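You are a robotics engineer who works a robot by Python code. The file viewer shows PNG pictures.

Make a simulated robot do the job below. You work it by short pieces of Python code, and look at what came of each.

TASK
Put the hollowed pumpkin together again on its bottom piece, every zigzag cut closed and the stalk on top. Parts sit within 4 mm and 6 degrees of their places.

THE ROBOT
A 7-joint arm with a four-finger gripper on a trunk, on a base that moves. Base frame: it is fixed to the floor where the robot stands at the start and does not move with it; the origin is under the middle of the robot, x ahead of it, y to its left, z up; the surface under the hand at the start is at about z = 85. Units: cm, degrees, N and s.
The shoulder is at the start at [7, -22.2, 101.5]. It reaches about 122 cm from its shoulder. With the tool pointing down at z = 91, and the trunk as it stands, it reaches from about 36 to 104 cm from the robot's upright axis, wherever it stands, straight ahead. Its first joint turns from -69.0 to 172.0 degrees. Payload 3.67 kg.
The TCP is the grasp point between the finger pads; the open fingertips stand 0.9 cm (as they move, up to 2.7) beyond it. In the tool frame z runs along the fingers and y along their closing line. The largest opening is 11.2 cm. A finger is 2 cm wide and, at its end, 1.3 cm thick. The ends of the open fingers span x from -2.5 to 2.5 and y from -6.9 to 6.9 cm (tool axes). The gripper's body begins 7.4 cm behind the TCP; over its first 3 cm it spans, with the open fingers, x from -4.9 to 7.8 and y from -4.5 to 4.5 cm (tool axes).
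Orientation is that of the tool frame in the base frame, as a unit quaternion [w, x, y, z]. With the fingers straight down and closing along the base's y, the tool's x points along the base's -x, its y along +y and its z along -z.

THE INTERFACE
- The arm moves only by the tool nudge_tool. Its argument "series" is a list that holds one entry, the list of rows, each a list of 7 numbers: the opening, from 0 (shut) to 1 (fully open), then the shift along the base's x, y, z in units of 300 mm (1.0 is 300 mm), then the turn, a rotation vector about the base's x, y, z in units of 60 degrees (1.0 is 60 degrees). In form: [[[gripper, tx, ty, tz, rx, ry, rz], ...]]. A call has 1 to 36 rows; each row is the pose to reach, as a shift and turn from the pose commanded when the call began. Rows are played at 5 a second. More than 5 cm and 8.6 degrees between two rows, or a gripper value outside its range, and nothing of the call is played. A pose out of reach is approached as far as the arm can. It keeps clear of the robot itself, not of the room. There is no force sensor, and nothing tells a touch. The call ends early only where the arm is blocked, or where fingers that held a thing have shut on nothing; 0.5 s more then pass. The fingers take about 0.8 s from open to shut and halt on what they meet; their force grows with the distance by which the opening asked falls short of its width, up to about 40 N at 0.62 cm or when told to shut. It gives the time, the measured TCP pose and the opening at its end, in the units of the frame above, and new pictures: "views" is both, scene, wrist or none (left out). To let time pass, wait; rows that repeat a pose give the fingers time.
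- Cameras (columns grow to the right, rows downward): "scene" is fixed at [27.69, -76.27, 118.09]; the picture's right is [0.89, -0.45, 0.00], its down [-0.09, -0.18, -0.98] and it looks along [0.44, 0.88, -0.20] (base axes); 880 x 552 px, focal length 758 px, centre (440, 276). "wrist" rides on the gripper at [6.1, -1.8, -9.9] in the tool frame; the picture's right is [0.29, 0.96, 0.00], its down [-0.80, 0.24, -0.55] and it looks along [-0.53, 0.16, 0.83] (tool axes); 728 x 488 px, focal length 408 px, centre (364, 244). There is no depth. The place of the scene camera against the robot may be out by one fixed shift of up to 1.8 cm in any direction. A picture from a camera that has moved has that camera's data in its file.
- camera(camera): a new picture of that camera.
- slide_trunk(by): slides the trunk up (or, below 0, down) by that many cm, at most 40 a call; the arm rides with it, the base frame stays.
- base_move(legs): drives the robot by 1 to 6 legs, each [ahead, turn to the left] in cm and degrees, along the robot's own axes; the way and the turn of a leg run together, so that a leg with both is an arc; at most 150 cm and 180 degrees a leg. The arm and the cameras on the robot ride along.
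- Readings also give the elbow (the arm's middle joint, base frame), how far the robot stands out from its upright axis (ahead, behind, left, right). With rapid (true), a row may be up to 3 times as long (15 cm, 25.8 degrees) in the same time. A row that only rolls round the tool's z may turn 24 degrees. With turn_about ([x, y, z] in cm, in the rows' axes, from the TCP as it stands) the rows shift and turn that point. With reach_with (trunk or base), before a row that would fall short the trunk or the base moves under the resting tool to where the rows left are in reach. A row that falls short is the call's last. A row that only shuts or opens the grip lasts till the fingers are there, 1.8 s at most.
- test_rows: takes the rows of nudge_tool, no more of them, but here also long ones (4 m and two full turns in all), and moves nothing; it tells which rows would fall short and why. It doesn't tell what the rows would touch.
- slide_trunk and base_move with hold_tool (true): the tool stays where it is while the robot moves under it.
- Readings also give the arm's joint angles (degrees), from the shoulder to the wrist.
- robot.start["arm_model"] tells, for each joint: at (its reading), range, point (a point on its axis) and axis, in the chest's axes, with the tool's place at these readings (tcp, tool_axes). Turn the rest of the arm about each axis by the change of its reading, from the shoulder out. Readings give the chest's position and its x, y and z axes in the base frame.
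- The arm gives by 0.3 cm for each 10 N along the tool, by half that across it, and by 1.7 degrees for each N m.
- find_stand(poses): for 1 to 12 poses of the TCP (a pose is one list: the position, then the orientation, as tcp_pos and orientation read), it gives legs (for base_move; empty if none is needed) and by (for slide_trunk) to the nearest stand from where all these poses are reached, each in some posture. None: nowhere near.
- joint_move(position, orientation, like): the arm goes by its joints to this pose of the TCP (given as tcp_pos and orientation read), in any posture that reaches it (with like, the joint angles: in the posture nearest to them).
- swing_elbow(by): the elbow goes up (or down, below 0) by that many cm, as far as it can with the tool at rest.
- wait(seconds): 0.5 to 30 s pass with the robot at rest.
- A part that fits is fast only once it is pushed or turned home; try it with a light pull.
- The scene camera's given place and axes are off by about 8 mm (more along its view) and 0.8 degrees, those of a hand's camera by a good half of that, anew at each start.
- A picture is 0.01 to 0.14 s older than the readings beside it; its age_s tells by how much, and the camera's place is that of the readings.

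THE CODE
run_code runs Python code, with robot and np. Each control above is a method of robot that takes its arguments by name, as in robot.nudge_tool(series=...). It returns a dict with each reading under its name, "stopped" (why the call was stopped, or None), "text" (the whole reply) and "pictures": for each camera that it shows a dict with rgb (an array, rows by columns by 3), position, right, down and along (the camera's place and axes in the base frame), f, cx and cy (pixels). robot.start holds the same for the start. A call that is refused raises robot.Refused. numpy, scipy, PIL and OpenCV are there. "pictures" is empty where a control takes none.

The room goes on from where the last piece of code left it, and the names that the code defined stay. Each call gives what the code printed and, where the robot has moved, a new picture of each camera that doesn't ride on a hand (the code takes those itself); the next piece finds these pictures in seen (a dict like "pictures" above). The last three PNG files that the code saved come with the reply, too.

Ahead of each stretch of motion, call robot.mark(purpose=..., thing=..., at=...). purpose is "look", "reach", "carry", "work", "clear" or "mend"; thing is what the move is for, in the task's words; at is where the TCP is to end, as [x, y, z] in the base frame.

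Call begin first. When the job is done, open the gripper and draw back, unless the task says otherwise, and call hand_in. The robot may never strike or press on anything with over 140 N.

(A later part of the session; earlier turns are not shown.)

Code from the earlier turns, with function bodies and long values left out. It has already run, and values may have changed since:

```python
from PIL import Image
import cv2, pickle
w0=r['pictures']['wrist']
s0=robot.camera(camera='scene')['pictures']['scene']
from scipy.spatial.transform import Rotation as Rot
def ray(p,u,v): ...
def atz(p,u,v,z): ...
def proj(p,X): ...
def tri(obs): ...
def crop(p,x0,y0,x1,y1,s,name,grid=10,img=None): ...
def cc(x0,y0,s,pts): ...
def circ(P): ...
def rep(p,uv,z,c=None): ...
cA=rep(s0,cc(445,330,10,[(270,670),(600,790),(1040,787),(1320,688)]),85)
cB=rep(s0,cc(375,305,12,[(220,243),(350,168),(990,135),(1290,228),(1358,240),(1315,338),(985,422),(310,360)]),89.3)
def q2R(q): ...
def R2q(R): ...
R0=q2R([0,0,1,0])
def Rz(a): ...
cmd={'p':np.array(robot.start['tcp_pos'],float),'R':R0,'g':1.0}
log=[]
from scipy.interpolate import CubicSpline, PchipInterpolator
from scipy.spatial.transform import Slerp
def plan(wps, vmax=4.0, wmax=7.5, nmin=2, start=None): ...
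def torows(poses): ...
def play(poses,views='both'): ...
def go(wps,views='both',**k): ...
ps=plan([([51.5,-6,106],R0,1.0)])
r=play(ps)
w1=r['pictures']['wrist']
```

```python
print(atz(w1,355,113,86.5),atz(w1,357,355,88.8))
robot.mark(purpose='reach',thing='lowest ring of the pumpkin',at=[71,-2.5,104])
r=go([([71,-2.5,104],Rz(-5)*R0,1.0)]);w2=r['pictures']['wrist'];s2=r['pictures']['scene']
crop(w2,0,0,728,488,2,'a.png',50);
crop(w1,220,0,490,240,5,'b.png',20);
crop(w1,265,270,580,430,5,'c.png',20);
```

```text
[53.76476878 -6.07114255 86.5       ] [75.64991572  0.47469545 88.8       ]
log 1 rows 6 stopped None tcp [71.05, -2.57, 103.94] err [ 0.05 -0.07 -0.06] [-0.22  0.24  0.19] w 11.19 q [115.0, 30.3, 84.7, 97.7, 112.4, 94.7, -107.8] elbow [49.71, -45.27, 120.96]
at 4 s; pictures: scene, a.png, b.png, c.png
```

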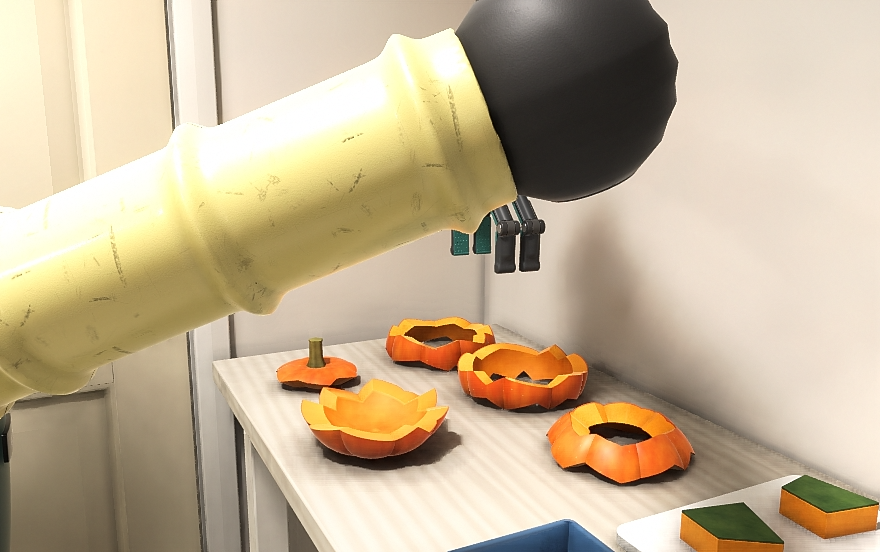

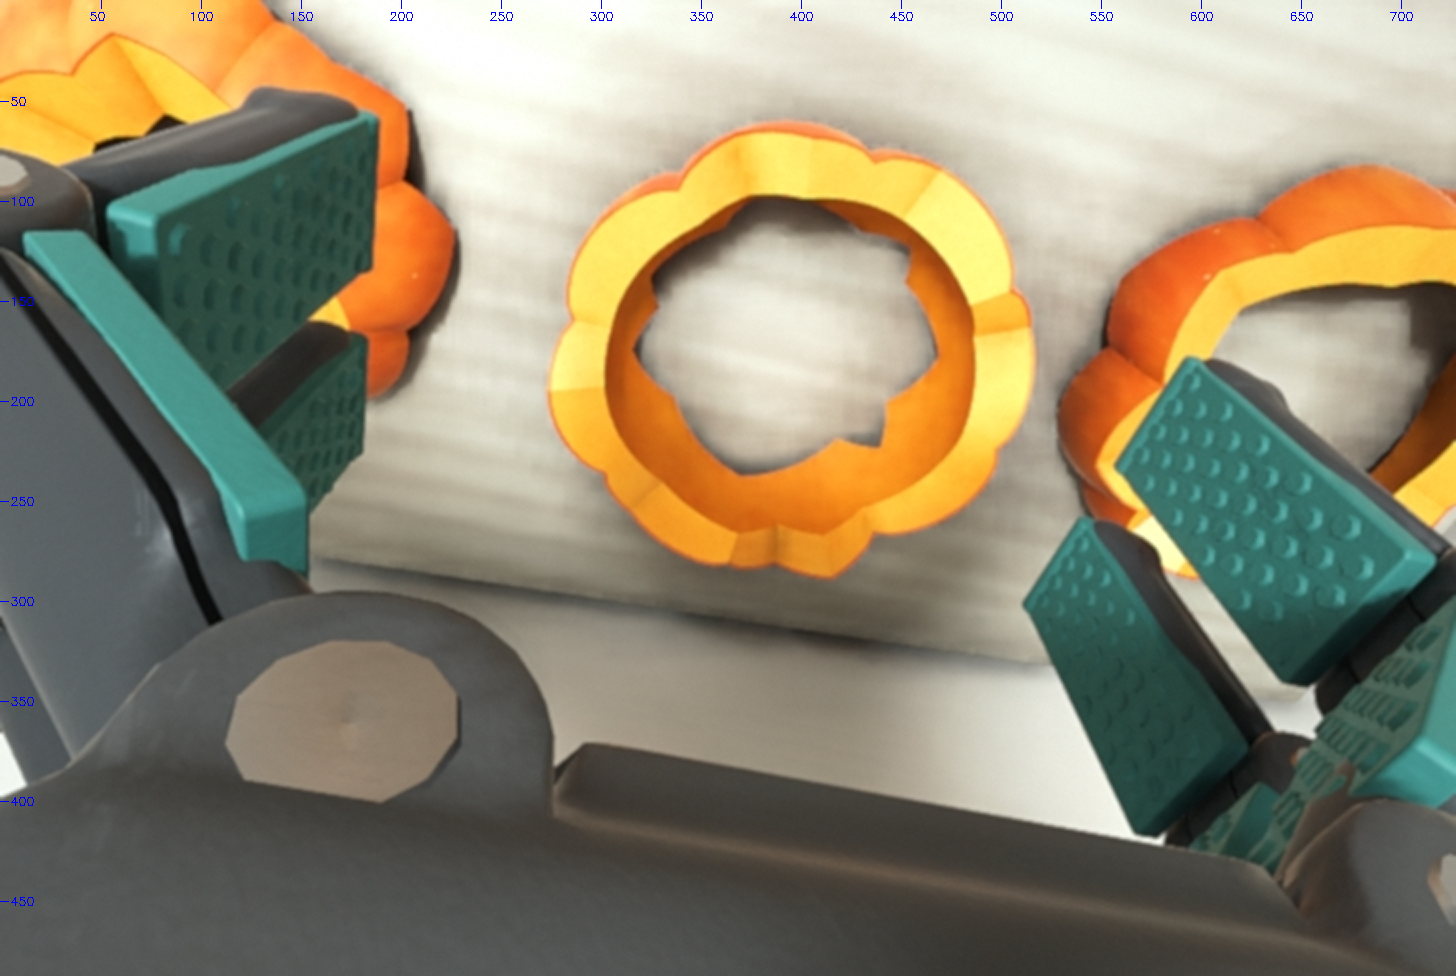

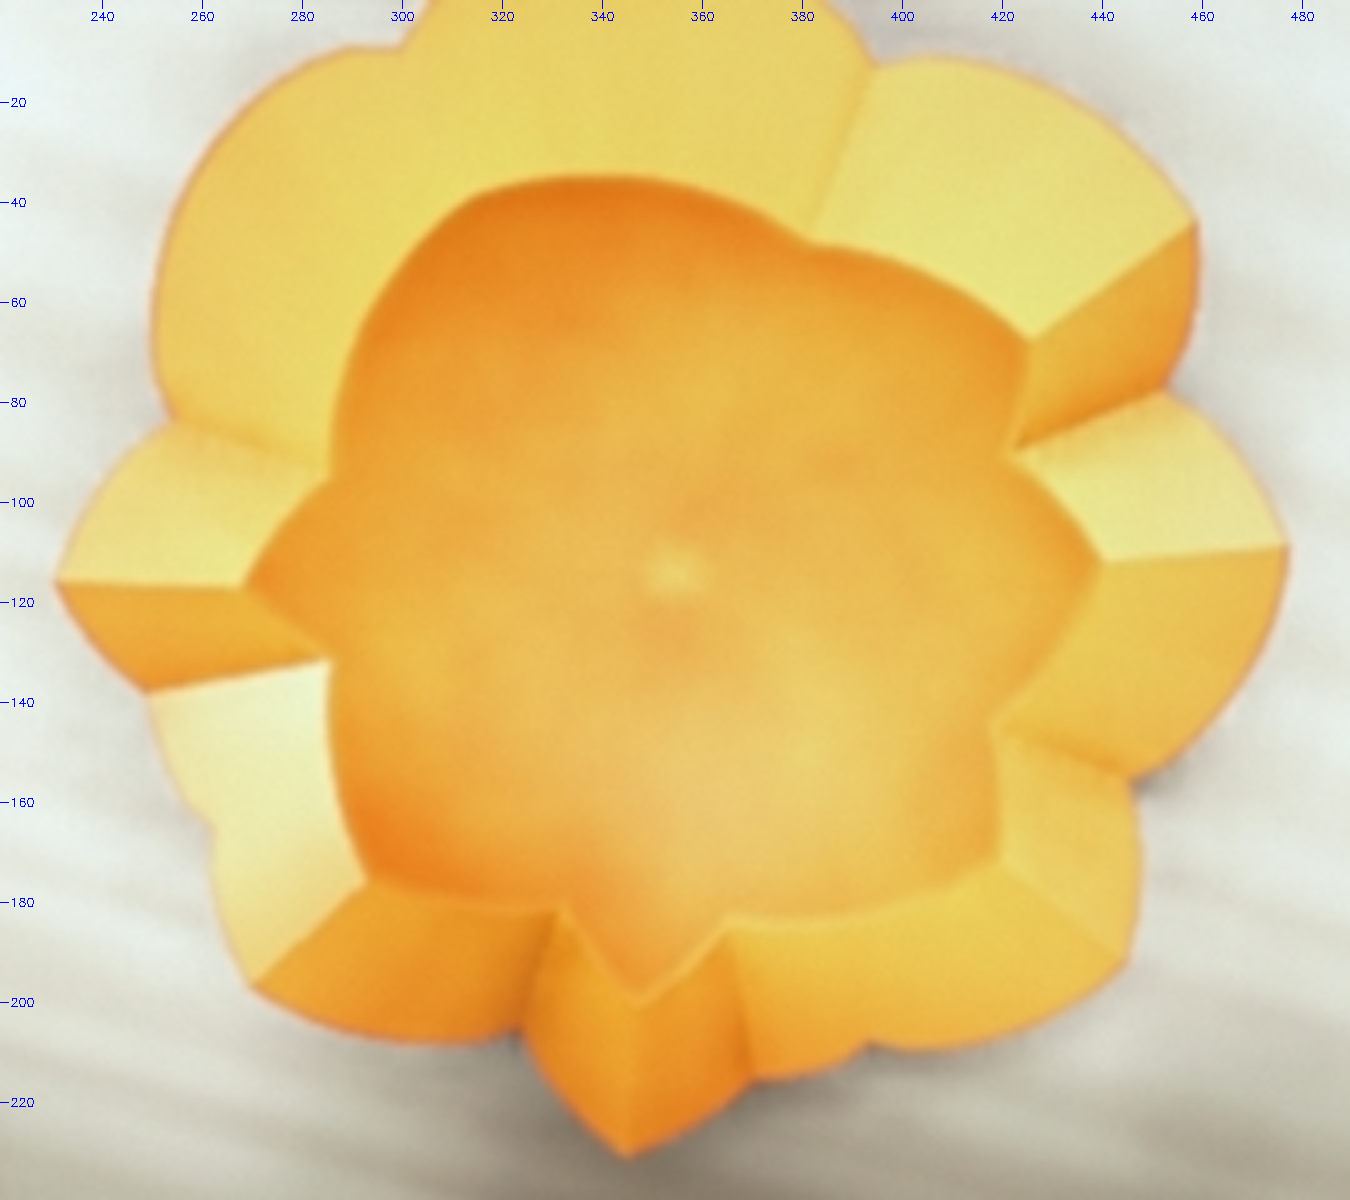

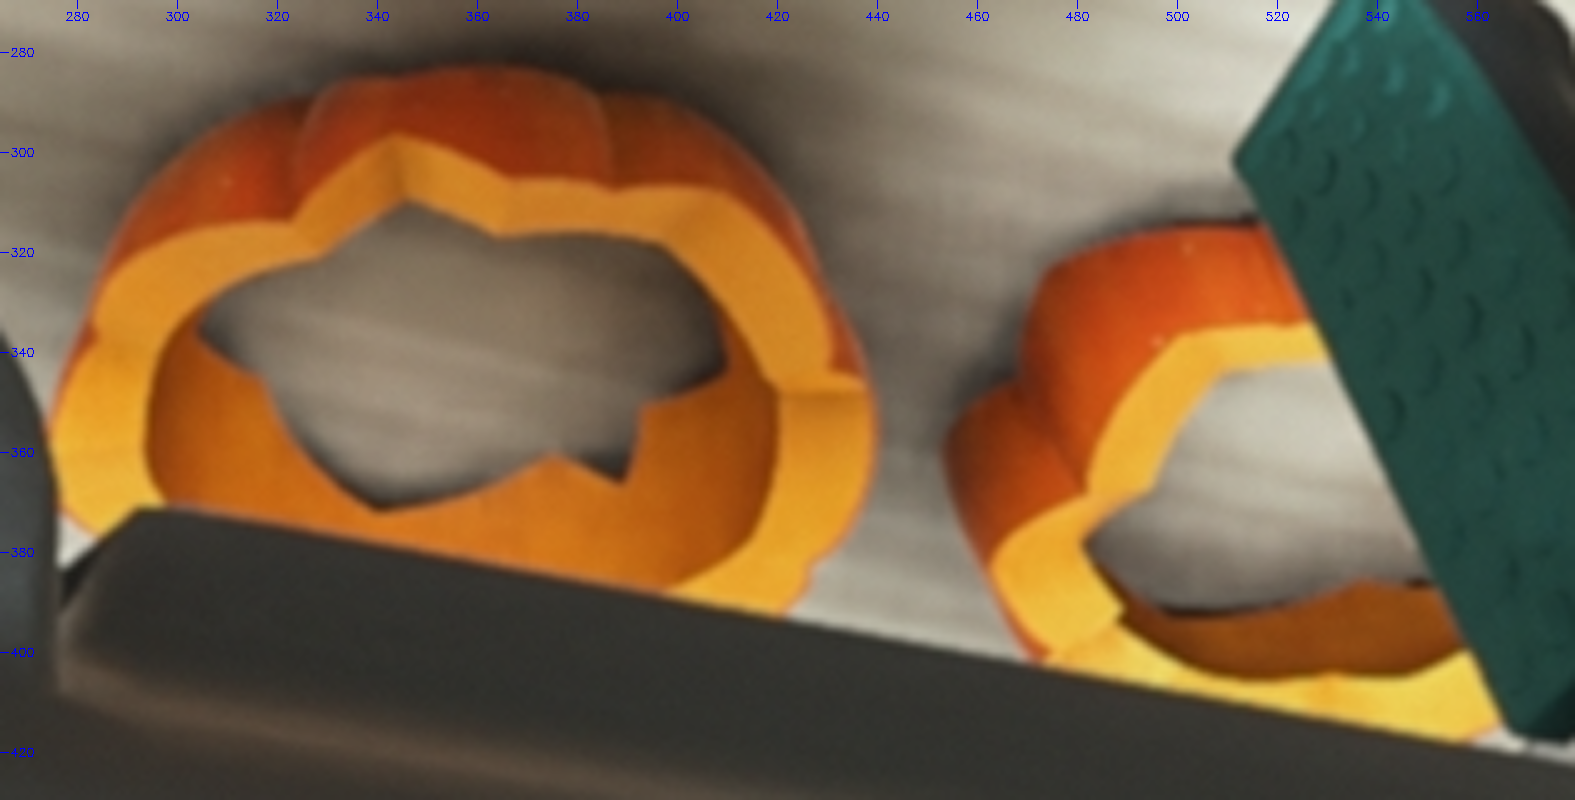

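```python
crop(w2,260,50,530,300,5,'a.png',20);
crop(w2,0,0,240,210,5,'b.png',20);
crop(w2,515,70,728,300,5,'c.png',20);
for p,r in ((w1,log[0]),(w2,log[1])):
    R=q2R(r['orientation']);print(r['orientation'],R.inv().apply(p['position']-r['tcp_pos']),R.inv().apply([p['right'],p['down'],p['along']]).round(4))
```

```text
[0.001, 0.0, 1.0, 0.001] [ 6.04002406 -1.91002406 -9.99594005] [[ 0.2886  0.9574 -0.0013]
 [-0.7977  0.2397 -0.5534]
 [-0.5296  0.1606  0.8329]]
[-0.002, 0.042, 0.999, -0.002] [ 6.15556395 -1.76119339 -9.98925574] [[ 2.868e-01  9.580e-01 -6.000e-04]
 [-7.965e-01  2.381e-01 -5.558e-01]
 [-5.322e-01  1.599e-01  8.313e-01]]
at 4 s; pictures: a.png, b.png, c.png
```

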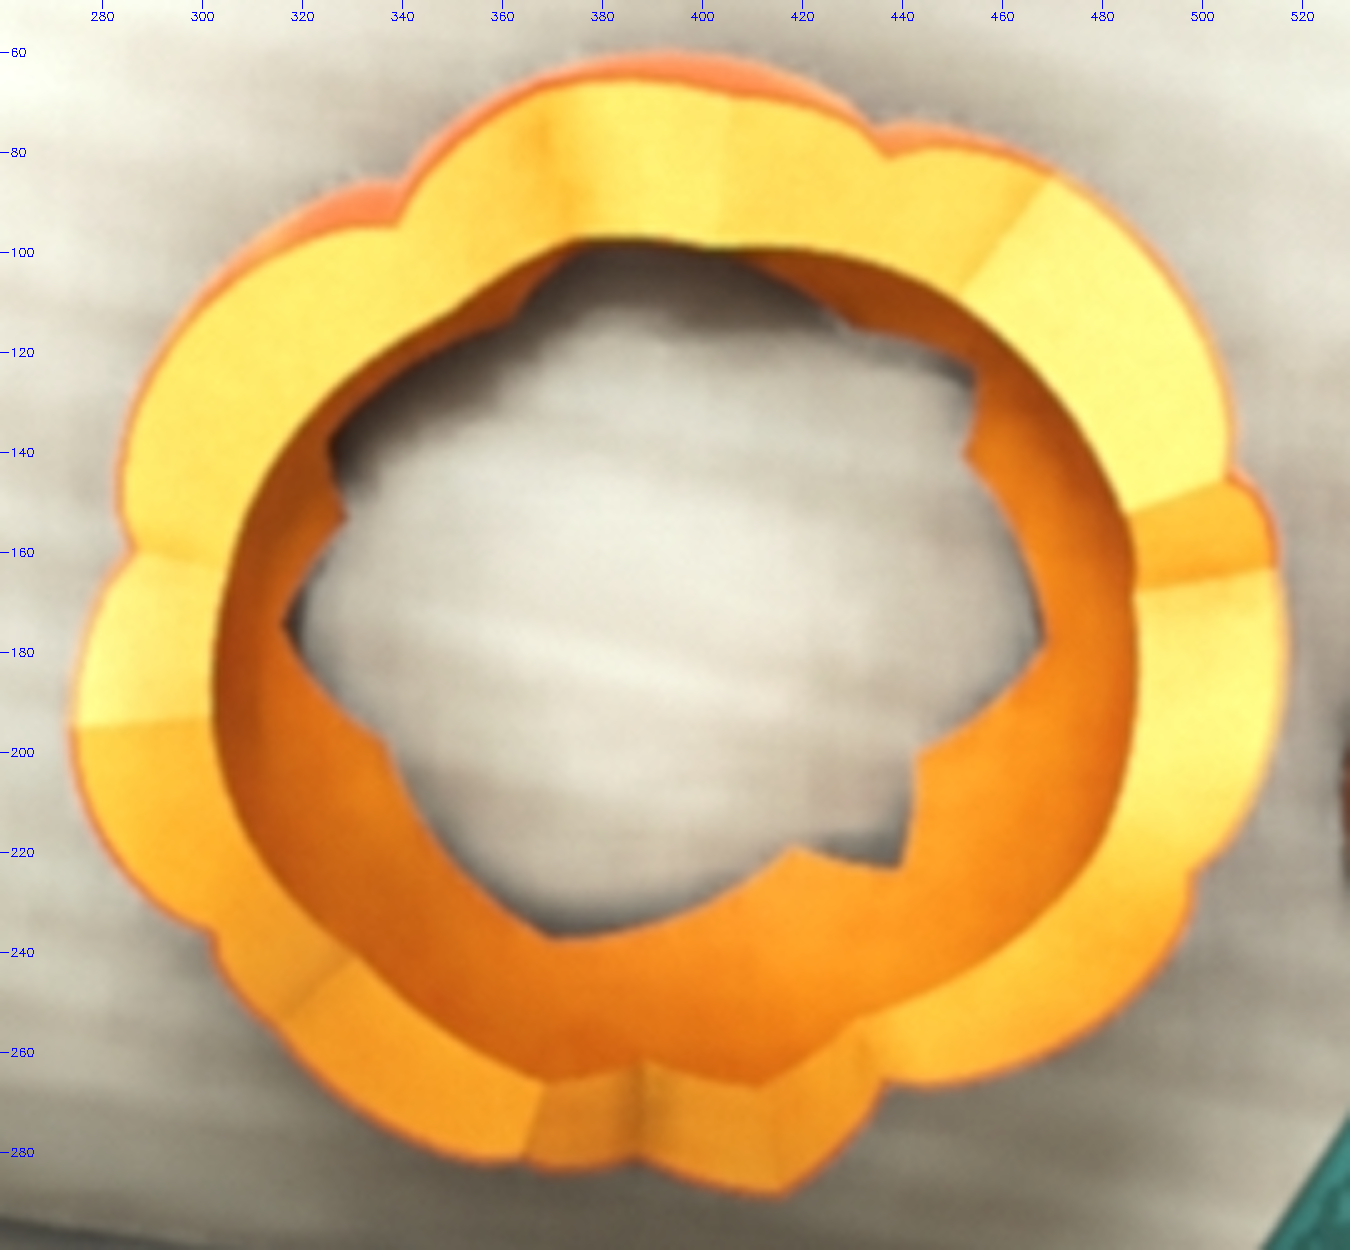

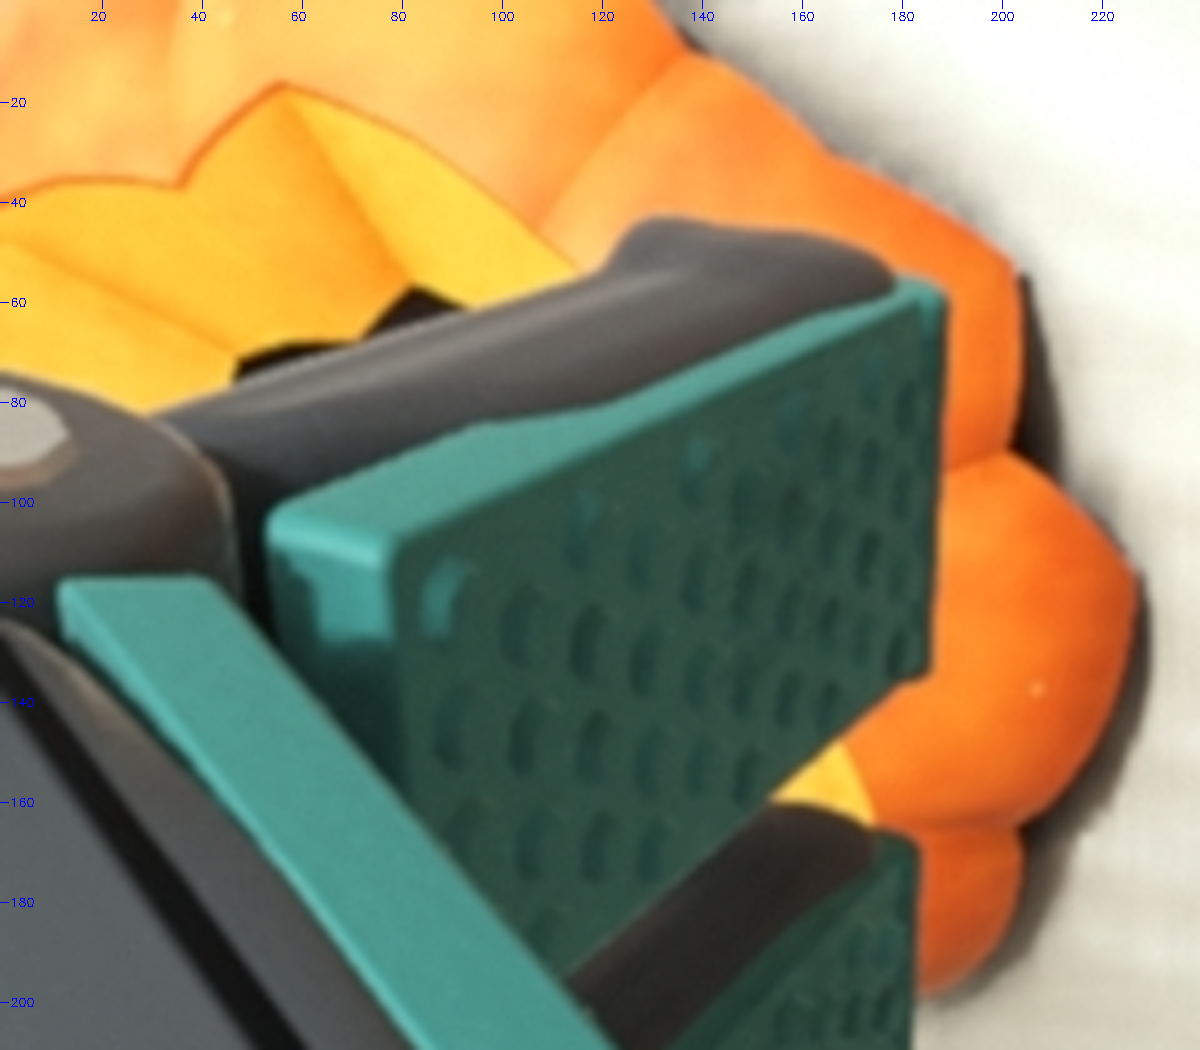

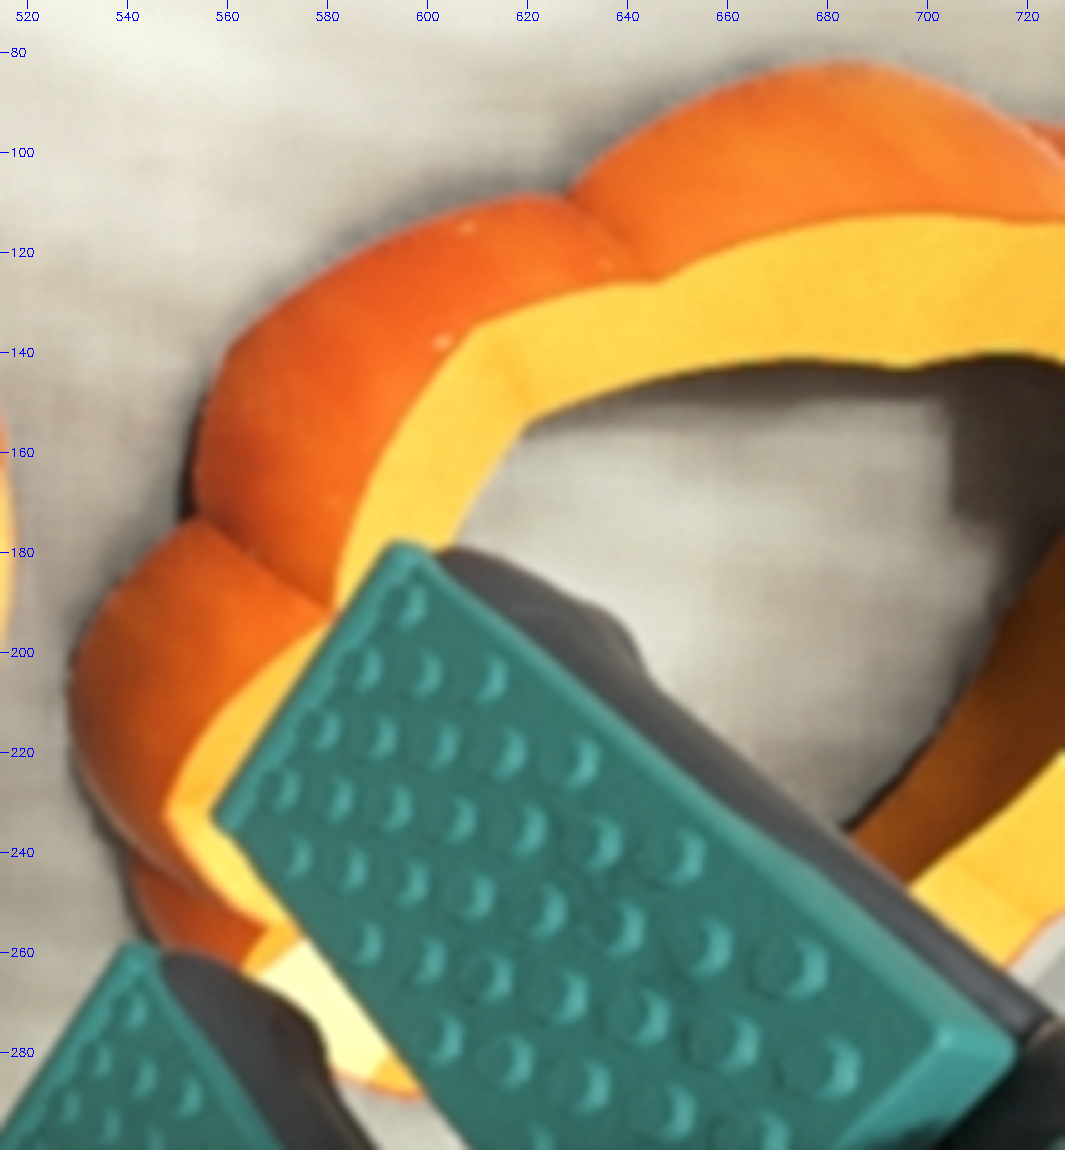

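```python
from scipy.optimize import least_squares
CUT={1:dict(p=[0,4,7,9,14,18,21],v=[1,5,8,11,17,19,23]),2:dict(p=[3,5,9,14,16,20,23],v=[1,4,8,12,15,17,22])}
def hh(c,k):
    ks=sorted(CUT[c]['p']+CUT[c]['v']);return np.interp(k%24,ks,[1. if q in CUT[c]['p'] else 0. for q in ks],period=24)
PAR={'cut1':np.array([4.6,3.0,5.4,4.0,6.9,3.0,7.7,4.4,.3,0]),'cut2':np.array([6.05,6.3,6.05,7.3,8,6.3,8,7.7,.4,0]),
     'bot':np.array([54,-6,85,0,0,10.5]),'A':np.array([75.7,0,82,0,0,145.]),'wc':np.zeros(6),'sc':np.zeros(6)}
PRI={'wc':(np.zeros(6),np.array([.3,.3,.4,.4,.4,.4])),'sc':(np.zeros(6),np.array([1.2,1.2,1.5,.7,.7,.7])),
     'bot':(np.array([54,-6,85,0,0,10.5]),np.array([9,9,.01,.7,.7,99])),'A':(np.array([75.7,0,82,0,0,145.]),np.array([9,9,9,1,1,99]))}
def loc(c,side,k,P=None):
    q=(P or PAR)['cut%d'%c];k=np.asarray(k,float);h=hh(c,k)
    if side=='i': r=q[0]+(q[2]-q[0])*h;z=q[1]+(q[3]-q[1])*h
    else:
        g=1-np.abs(np.sin((k-2)*np.pi/3))/np.sin(np.pi/3)
        r=q[4]+(q[6]-q[4])*h-g*q[8];z=q[5]+(q[7]-q[5])*h-g*q[9]
    a=np.radians(15*k);return np.stack([r*np.cos(a),r*np.sin(a),z],-1)
def PR(v): return Rot.from_rotvec([v[3],v[4],0],degrees=True)*Rz(v[5])
def world(pose,X,P=None):
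    v=(P or PAR)[pose] if isinstance(pose,str) else pose
    return PR(v).apply(X)+v[:3]
def cal(p,P=None):
    v=(P or PAR)['wc' if p['f']<500 else 'sc']
    M=np.array([p['right'],p['down'],p['along']]).T;U,_,Vt=np.linalg.svd(M);M=U@Vt
    M2=M@Rot.from_rotvec(v[3:],degrees=True).as_matrix()
    return dict(p,position=p['position']+M@v[:3],right=M2[:,0],down=M2[:,1],along=M2[:,2],cx=p['cx']-.5,cy=p['cy']-.5)
wt=dict(w0,position=R0.inv().apply(w0['position']-np.array(robot.start['tcp_pos'])),right=R0.inv().apply(w0['right']),down=R0.inv().apply(w0['down']),along=R0.inv().apply(w0['along']))
wt['position']=np.array([6.07,-1.81,-9.97])
V={'s0':s0,'w0':w0,'w1':w1,'w2':w2,'wt':wt}
OBS=[];FIX=[];FREE=[]
def add(view,cr,pose,c,side,d,sig=.7):
    OBS.append((view,pose,c,side,np.array(list(d.keys()),float),np.array(cc(*cr,list(d.values()))),sig))
add('w1',(220,0,5),'bot',1,'i',{0:(637,1003),1:(727,918),4:(1002,860),5:(995,728),7:(1103,562),8:(1010,455),9:(1031,342),11:(808,243),17:(330,478),18:(243,587),19:(331,659),21:(368,882),23:(560,908)})
add('w1',(220,0,5),'bot',1,'o',{0:(628,1160),1:(753,1080),4:(1127,964),5:(1131,779),7:(1290,545),8:(1163,389),9:(1197,220),11:(875,67),14:(402,48),17:(176,420),18:(54,581),19:(147,694),21:(251,988),23:(522,1029)})
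add('s0',(290,365,9),'bot',1,'o',{9:(113,314),7:(302,199),4:(745,122),0:(1305,207),21:(1430,374),18:(1155,557),14:(450,585),5:(612,264),19:(1255,605),17:(930,682),11:(180,545)})
add('s0',(290,365,9),'bot',1,'i',{9:(300,366),7:(425,285),4:(748,226),0:(1150,290),21:(1232,408),8:(418,412),5:(655,338),1:(1030,357),23:(1148,415),19:(1112,545),17:(900,625)})
add('w2',(260,50,5),'A',1,'i',{14:(553,938),17:(797,846),18:(901,868),19:(917,753),21:(1047,643),23:(963,456),0:(977,368),1:(852,328),5:(512,320),7:(328,442),8:(347,517),9:(283,625),11:(385,742)})
add('w2',(260,50,5),'A',2,'i',{14:(545,1085),15:(643,1060),16:(765,1087),17:(860,1020),22:(1134,592),23:(1127,515),1:(962,292),3:(718,247),4:(575,238),8:(232,565),9:(212,716),12:(355,957)})
add('w2',(260,50,5),'A',2,'o',{14:(522,1160),15:(638,1160),16:(788,1195),17:(885,1083),20:(1195,875),22:(1277,566),23:(1228,478),1:(1052,176),3:(735,95),5:(397,226),8:(135,548),9:(73,728),12:(275,1022)})
add('w1',(265,270,5),'A',1,'i',{9:(197,330),11:(262,377),14:(380,512),17:(555,455),18:(626,486),19:(642,407),21:(727,373)})
add('w1',(265,270,5),'A',2,'i',{5:(322,255),4:(408,199),3:(497,237),1:(665,243),23:(778,388)})
add('w1',(265,270,5),'A',2,'o',{5:(293,222),4:(397,133),3:(510,178),1:(718,192),8:(92,335)})
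add('s0',(445,330,10),'A',2,'i',{23:(315,262),20:(550,187),16:(1033,208),14:(1210,267),9:(1130,455),3:(385,412),22:(368,298),17:(922,258),15:(1133,300),12:(1282,420),8:(1030,548),4:(480,518),1:(280,408)})
add('s0',(445,330,10),'A',2,'o',{16:(1103,143),14:(1295,232),12:(1425,412),9:(1232,462),8:(1065,577),5:(597,468),4:(415,548),3:(285,412),1:(143,408)})
add('s0',(445,330,10),'A',1,'o',{5:(595,790),8:(1040,787),11:(1320,688),4:(415,682),7:(915,730),9:(1225,688)})
add('s0',(445,330,10),'A',1,'i',{21:(487,430),18:(787,408),17:(875,500)})
FIX.append(('wt',np.array([[x,y,.9] for y in(-5.6,5.6) for x in(2.5,.5,-.5,-2.5)]),np.array([(188.5,56),(185,135),(183.5,167),(181,227),(593,177),(556.5,233),(539.5,257),(511,302)]),2.))
def resid(P,verbose=False,keys=None):
    out=[];C={k:cal(p,P) for k,p in V.items()}
    for view,pose,c,side,k,uv,sig in OBS:
        if keys and not({pose,'cut%d'%c,'wc','sc'}&set(keys)): continue
        e=proj(C[view],world(pose,loc(c,side,k,P),P))-uv;out.append(e.ravel()/sig)
        if verbose and (verbose is True or pose in verbose): print(view,pose,c,side,'rms %.2f'%np.sqrt((e**2).mean()),{int(a):b.round(1).tolist() for a,b in zip(k,e) if np.hypot(*b)>2})
    for view,X,uv,sig in FIX:
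        e=proj(C[view],X)-uv;out.append(e.ravel()/sig)
        if verbose is True: print(view,'fix',e.round(1).tolist())
    for name,view,uv,sig in FREE:
        e=proj(C[view],P[name])-uv;out.append(e.ravel()/sig)
        if verbose is True: print(view,name,e.round(1))
    for k,(m,s) in PRI.items(): out.append((P[k]-m)/s)
    return np.concatenate(out)
def solve(keys=None,verbose=True):
    keys=keys or list(PAR);n=np.cumsum([0]+[len(PAR[k]) for k in keys])
    un=lambda x:dict(PAR,**{k:x[n[i]:n[i+1]] for i,k in enumerate(keys)})
    s=least_squares(lambda x:resid(un(x),keys=keys),np.concatenate([PAR[k] for k in keys]).astype(float),loss='soft_l1',f_scale=2,x_scale='jac',max_nfev=60)
    PAR.update(un(s.x));resid(PAR,verbose,keys)
    sd=np.sqrt(np.diag(np.linalg.pinv(s.jac.T@s.jac)))
    for i,k in enumerate(keys): print(k,PAR[k].round(2),'+-',sd[n[i]:n[i+1]].round(2))
np.set_printoptions(suppress=True,linewidth=200)
PAR['stalk']=np.array([54.5,16,91.]);FREE+=[('stalk','s0',np.array([315.4,338.8]),.7),('stalk','w0',np.array([269.7,78.6]),.7)]
solve()
print(world('A',loc(1,'o',CUT[1]['v'])).round(2),world('A',loc(1,'i',CUT[1]['v']))[:,2].round(2))
```

```text
w1 bot 1 i rms 0.46 {}
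w1 bot 1 o rms 0.35 {}
s0 bot 1 o rms 0.66 {17: [2.4, -0.3]}
s0 bot 1 i rms 1.05 {19: [-3.7, 2.7]}
w2 A 1 i rms 0.41 {}
w2 A 2 i rms 0.61 {}
w2 A 2 o rms 0.55 {}
w1 A 1 i rms 0.43 {}
w1 A 2 i rms 1.03 {23: [-2.4, -2.0]}
w1 A 2 o rms 0.69 {}
s0 A 2 i rms 0.46 {}
s0 A 2 o rms 0.52 {}
s0 A 1 o rms 0.66 {}
s0 A 1 i rms 0.36 {}
wt fix [[0.8, -0.1], [0.2, -1.1], [-0.0, 0.4], [-0.6, -1.1], [0.5, -0.1], [-0.7, 0.6], [-0.2, 1.5], [-1.1, 0.7]]
s0 stalk [-0.3  0.1]
w0 stalk [-0.1  0.2]
cut1 [4.84 3.07 5.63 4.09 7.44 3.31 7.93 4.63 0.55 0.09] +- [0.02 0.12 0.02 0.11 0.04 0.12 0.03 0.11 0.03 0.05]
cut2 [6.35 6.12 6.31 7.12 8.11 6.27 8.06 7.52 0.53 0.07] +- [0.03 0.11 0.03 0.1  0.04 0.11 0.04 0.1  0.03 0.04]
bot [54.69 -6.26 85.   -0.19 -0.26 10.63] +- [0.06 0.07 0.01 0.3  0.28 0.12]
A [ 77.39   0.51  81.95  -0.05  -0.03 145.21] +- [0.04 0.08 0.09 0.25 0.22 0.09]
wc [-0.49  0.37  0.49 -0.38 -0.02  0.19] +- [0.05 0.04 0.04 0.18 0.19 0.14]
sc [ 0.18 -0.45 -1.49  0.13 -0.41 -0.23] +- [0.26 0.37 0.24 0.24 0.16 0.22]
stalk [55.05 16.07 90.77] +- [0.1  0.11 0.14]
[[70.39  3.03 85.26]
 [72.13 -3.94 85.18]
 [76.82 -6.35 85.19]
 [81.84 -4.75 85.19]
 [82.65  4.96 85.18]
 [79.91  7.52 85.26]
 [72.94  5.77 85.17]] [85.02 85.02 85.03 85.03 85.02 85.02 85.02]
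at 4 s; pictures: none, as the robot has not moved
```

```python
def grasp_pose(pose,k,r,z,tilt,sgn=1):
    a=np.radians(15*k);er=np.array([np.cos(a),np.sin(a),0]);ez=np.array([0,0,1.]);t=np.radians(tilt)
    tz=-ez*np.cos(t)-er*np.sin(t);ty=sgn*(-er*np.cos(t)+ez*np.sin(t));tx=np.cross(ty,tz)
    v=PAR[pose] if isinstance(pose,str) else pose
    return world(v,er*r+ez*z),PR(v)*Rot.from_matrix(np.array([tx,ty,tz]).T)
pg,Rg=grasp_pose('A',8,7.07,7.45,9)
print(pg,Rg.as_matrix().round(2))
robot.mark(purpose='reach',thing='lowest ring of the pumpkin',at=pg.tolist())
r=go([(pg-Rg.apply([0,0,6]),Rg,.5),(pg,Rg,.5)],vmax=2.8);w3=r['pictures']['wrist'];s3=r['pictures']['scene']
def overlay(p,items,box,s,name,grid=20,lab=True):
    c=crop(p,*box,s,None,grid);C=cal(p)
    for pose,cut,side in items:
        ks=np.arange(0,24.01,.25);X=world(pose,loc(cut,side,ks));ok=(X-C['position'])@C['along']>1
        uv=(proj(C,X)+.5-box[:2])*s
        col=[(0,255,255),(0,0,255),(0,160,0),(255,0,255),(255,255,255)][cut%5]
        for k,q,o in zip(ks,uv,ok):
            if not o or np.abs(q).max()>1e4: continue
            q=tuple(int(round(x)) for x in q)
            if k in CUT[cut]['p']+CUT[cut]['v']:
                cv2.circle(c,q,3,col,1)
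                if lab: cv2.putText(c,'%d'%k,(q[0]+4,q[1]-4),0,.4,col,1)
            else: cv2.circle(c,q,1,col,-1)
    Image.fromarray(c).save(name)
overlay(w3,[('A',1,'i'),('A',2,'i'),('A',2,'o')],(0,0,728,488),2,'a.png',50)
crop(s3,440,250,700,440,6,'b.png',20);
```

```text
[76.79847278 -6.52860433 89.40963725] [[-1.    0.08  0.01]
 [ 0.08  0.98  0.16]
 [-0.    0.16 -0.99]]
log 2 rows 8 stopped None tcp [76.75, -6.31, 89.89] err [-0.05  0.22  0.48] [ 0.92 -0.21  0.05] w 5.85 q [103.8, 36.6, 82.7, 97.9, 105.2, 80.4, -115.0] elbow [49.97, -50.2, 111.48]
at 6 s; pictures: scene, a.png, b.png
```

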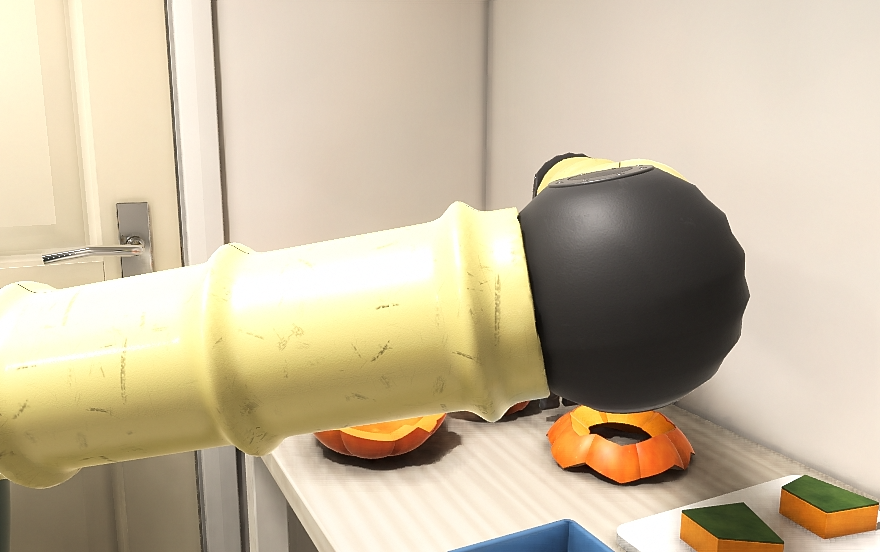

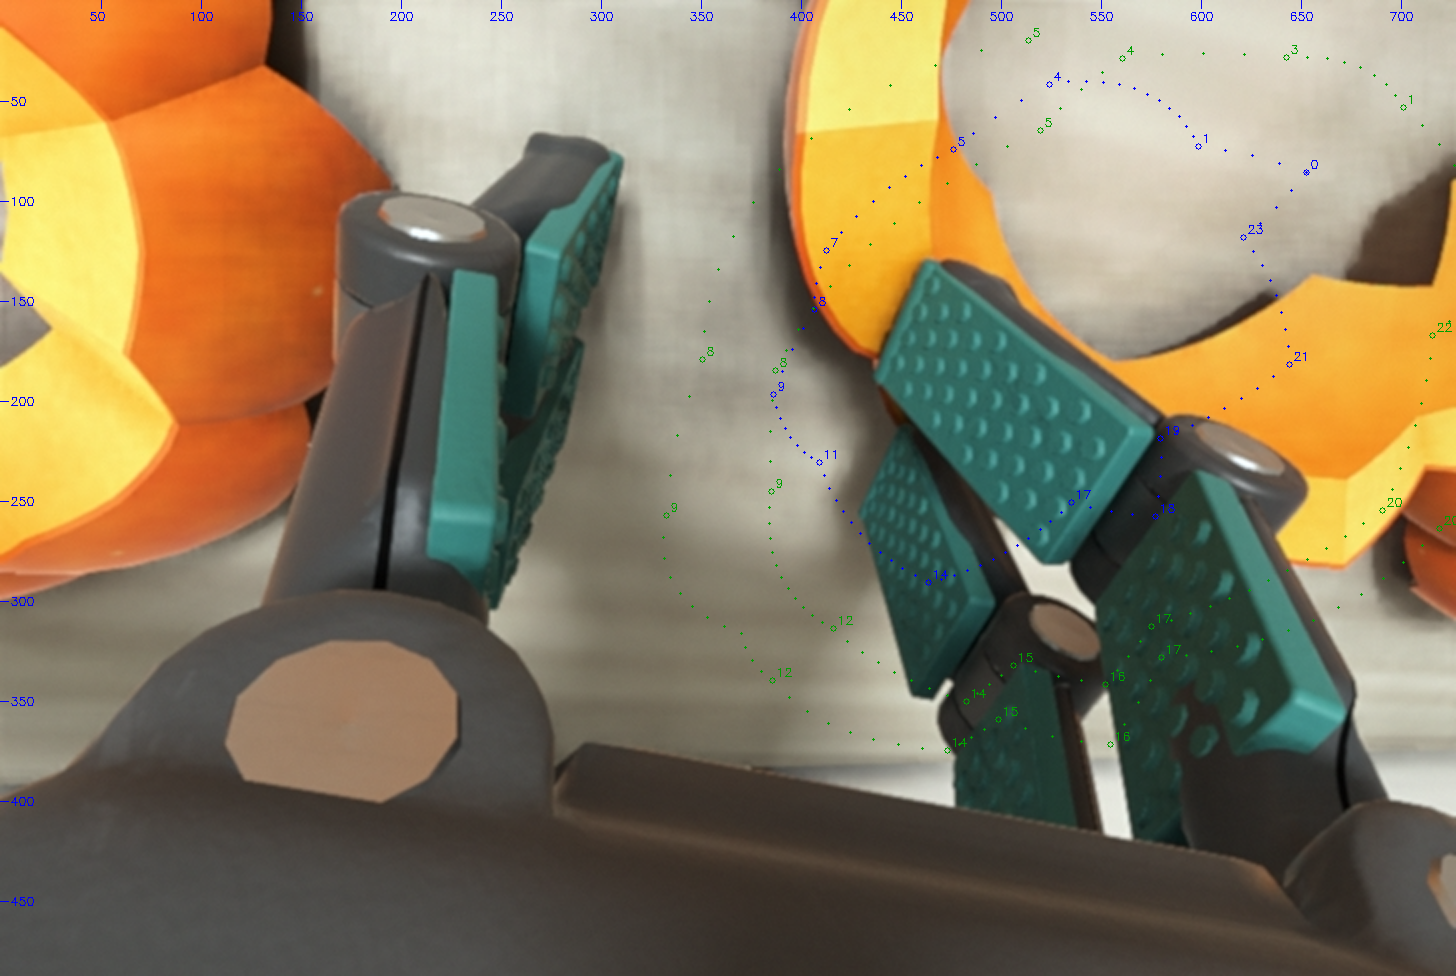

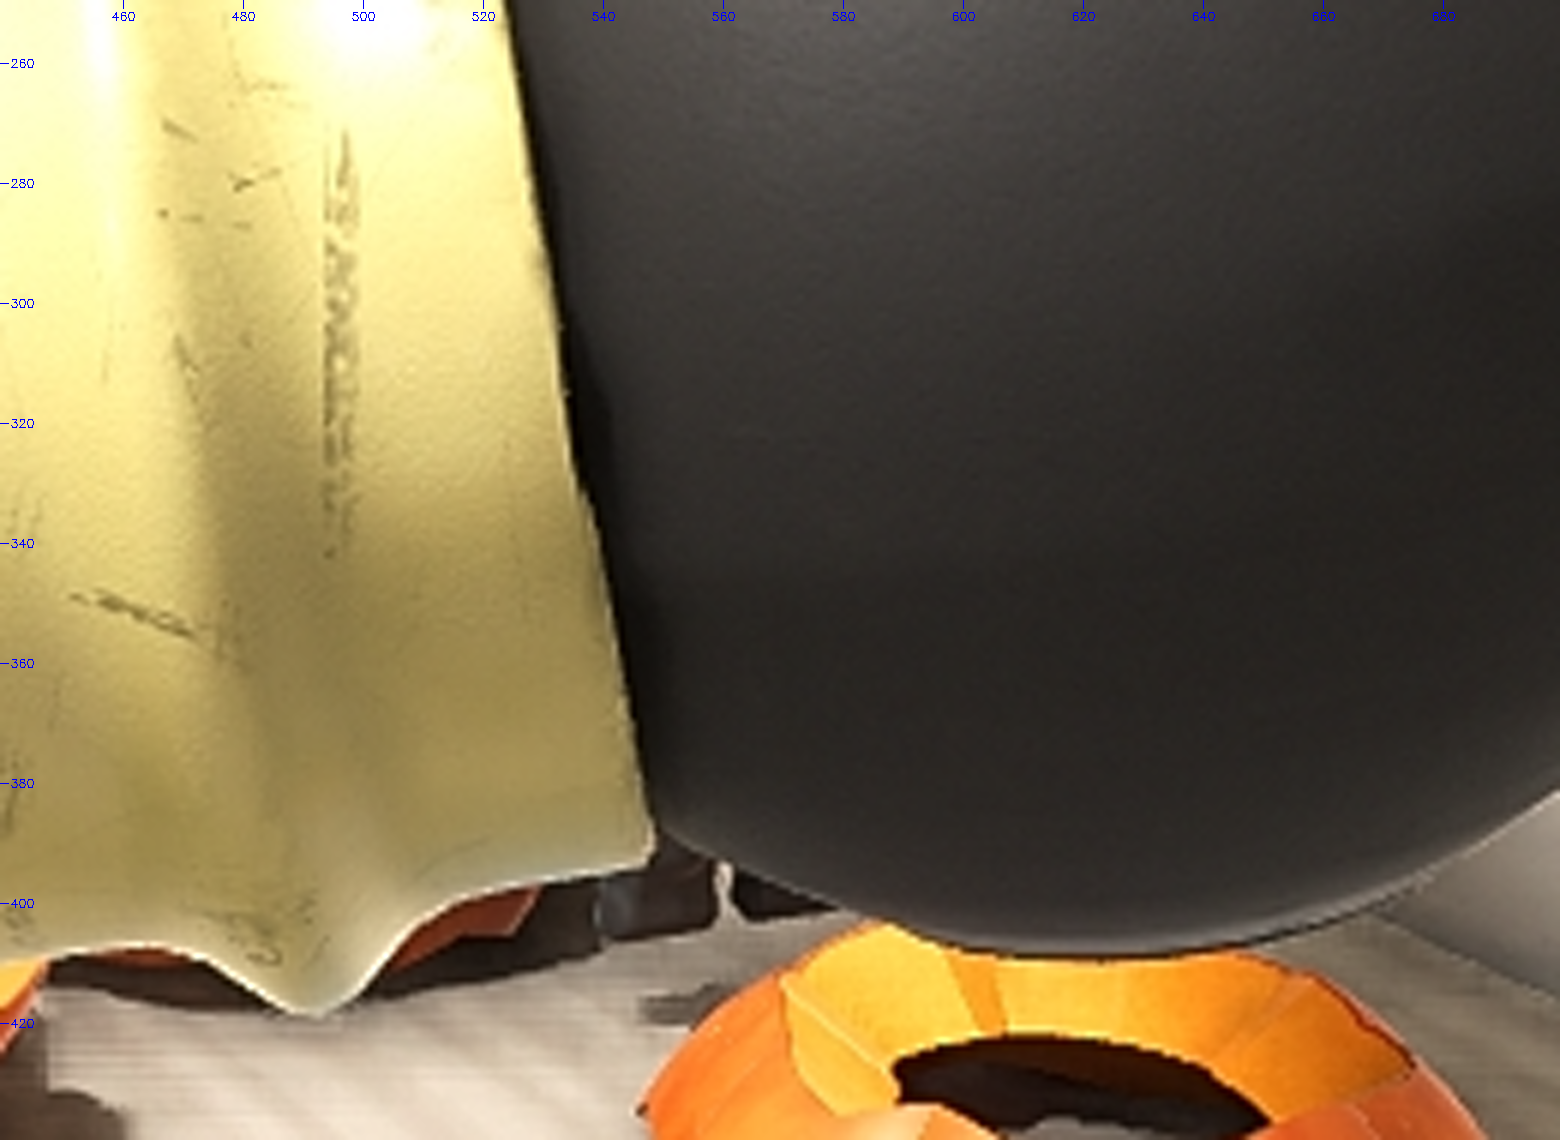

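```python
print(log[1]['text']);print(log[2]['text'])
print({k:v for k,v in w3.items() if k!='rgb'})
for p,R,g in plan([(pg-Rg.apply([0,0,6]),Rg,.5),(pg,Rg,.5)],vmax=2.8,start=dict(p=np.array([71,-2.5,104]),R=Rz(-5)*R0,g=1)): print(p.round(2),round(g,2))
w3b=robot.camera(camera='wrist')['pictures']['wrist']
print({k:v for k,v in w3b.items() if k!='rgb'})
crop(w3b,0,0,728,488,2,'a.png',50)
crop(w3b,380,0,728,320,4,'b.png',20);
```

```text
clock: 4.1
tcp_pos: [71.05, -2.57, 103.94]
orientation: [-0.002, 0.042, 0.999, -0.002]
width: 11.19
joint angles: [115.0, 30.3, 84.7, 97.7, 112.4, 94.7, -107.8]
elbow: [49.71, -45.27, 120.96]
joints allow a turn about the tool's z of: [310.0, -70.0]
trunk travel left (down, up): [-46.3, 37.7]
robot x, y, heading: [-0.23, -0.36, 0.1]
stands out: [76.6, 28.0, 30.0, 53.3]
chest position: [0.07, -0.14, 101.48]
chest axes: [[1.0, -0.0001, -0.0001], [0.0001, 1.0, 0.0003], [0.0001, -0.0003, 1.0]]
clock: 6.2
tcp_pos: [76.75, -6.31, 89.89]
orientation: [0.005, 0.041, 0.995, 0.086]
width: 5.85
joint angles: [103.8, 36.6, 82.7, 97.9, 105.2, 80.4, -115.0]
elbow: [49.97, -50.2, 111.48]
joints allow a turn about the tool's z of: [320.0, -60.0]
trunk travel left (down, up): [-46.3, 37.7]
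robot x, y, heading: [-0.23, -0.36, 0.1]
stands out: [82.2, 28.0, 30.0, 58.7]
chest position: [-0.22, 0.0, 101.55]
chest axes: [[1.0, 0.0001, 0.0007], [-0.0001, 1.0, 0.0004], [-0.0007, -0.0004, 1.0]]
{'position': array([70.54, -9.41, 99.58]), 'right': array([-0.2087,  0.9642,  0.1639]), 'down': array([0.8049, 0.0742, 0.5888]), 'along': array([ 0.5556,  0.2548, -0.7915]), 'f': 408.1, 'cx': 364.0, 'cy': 244.0, 'age_s': 0.046}
[ 71.87  -3.36 103.33] 0.95
[ 73.48  -4.85 101.86] 0.86
[75.14 -6.27 99.85] 0.74
[76.26 -7.15 97.67] 0.62
[76.72 -7.46 95.35] 0.5
[76.77 -7.3  92.8 ] 0.5
[76.8  -6.87 90.57] 0.5
[76.8  -6.53 89.41] 0.5
{'position': array([70.32, -9.45, 99.17]), 'right': array([-0.2085,  0.9642,  0.1634]), 'down': array([0.8058, 0.0748, 0.5874]), 'along': array([ 0.5542,  0.2542, -0.7926]), 'f': 408.1, 'cx': 364.0, 'cy': 244.0, 'age_s': 0.046}
at 6 s; pictures: a.png, b.png
```

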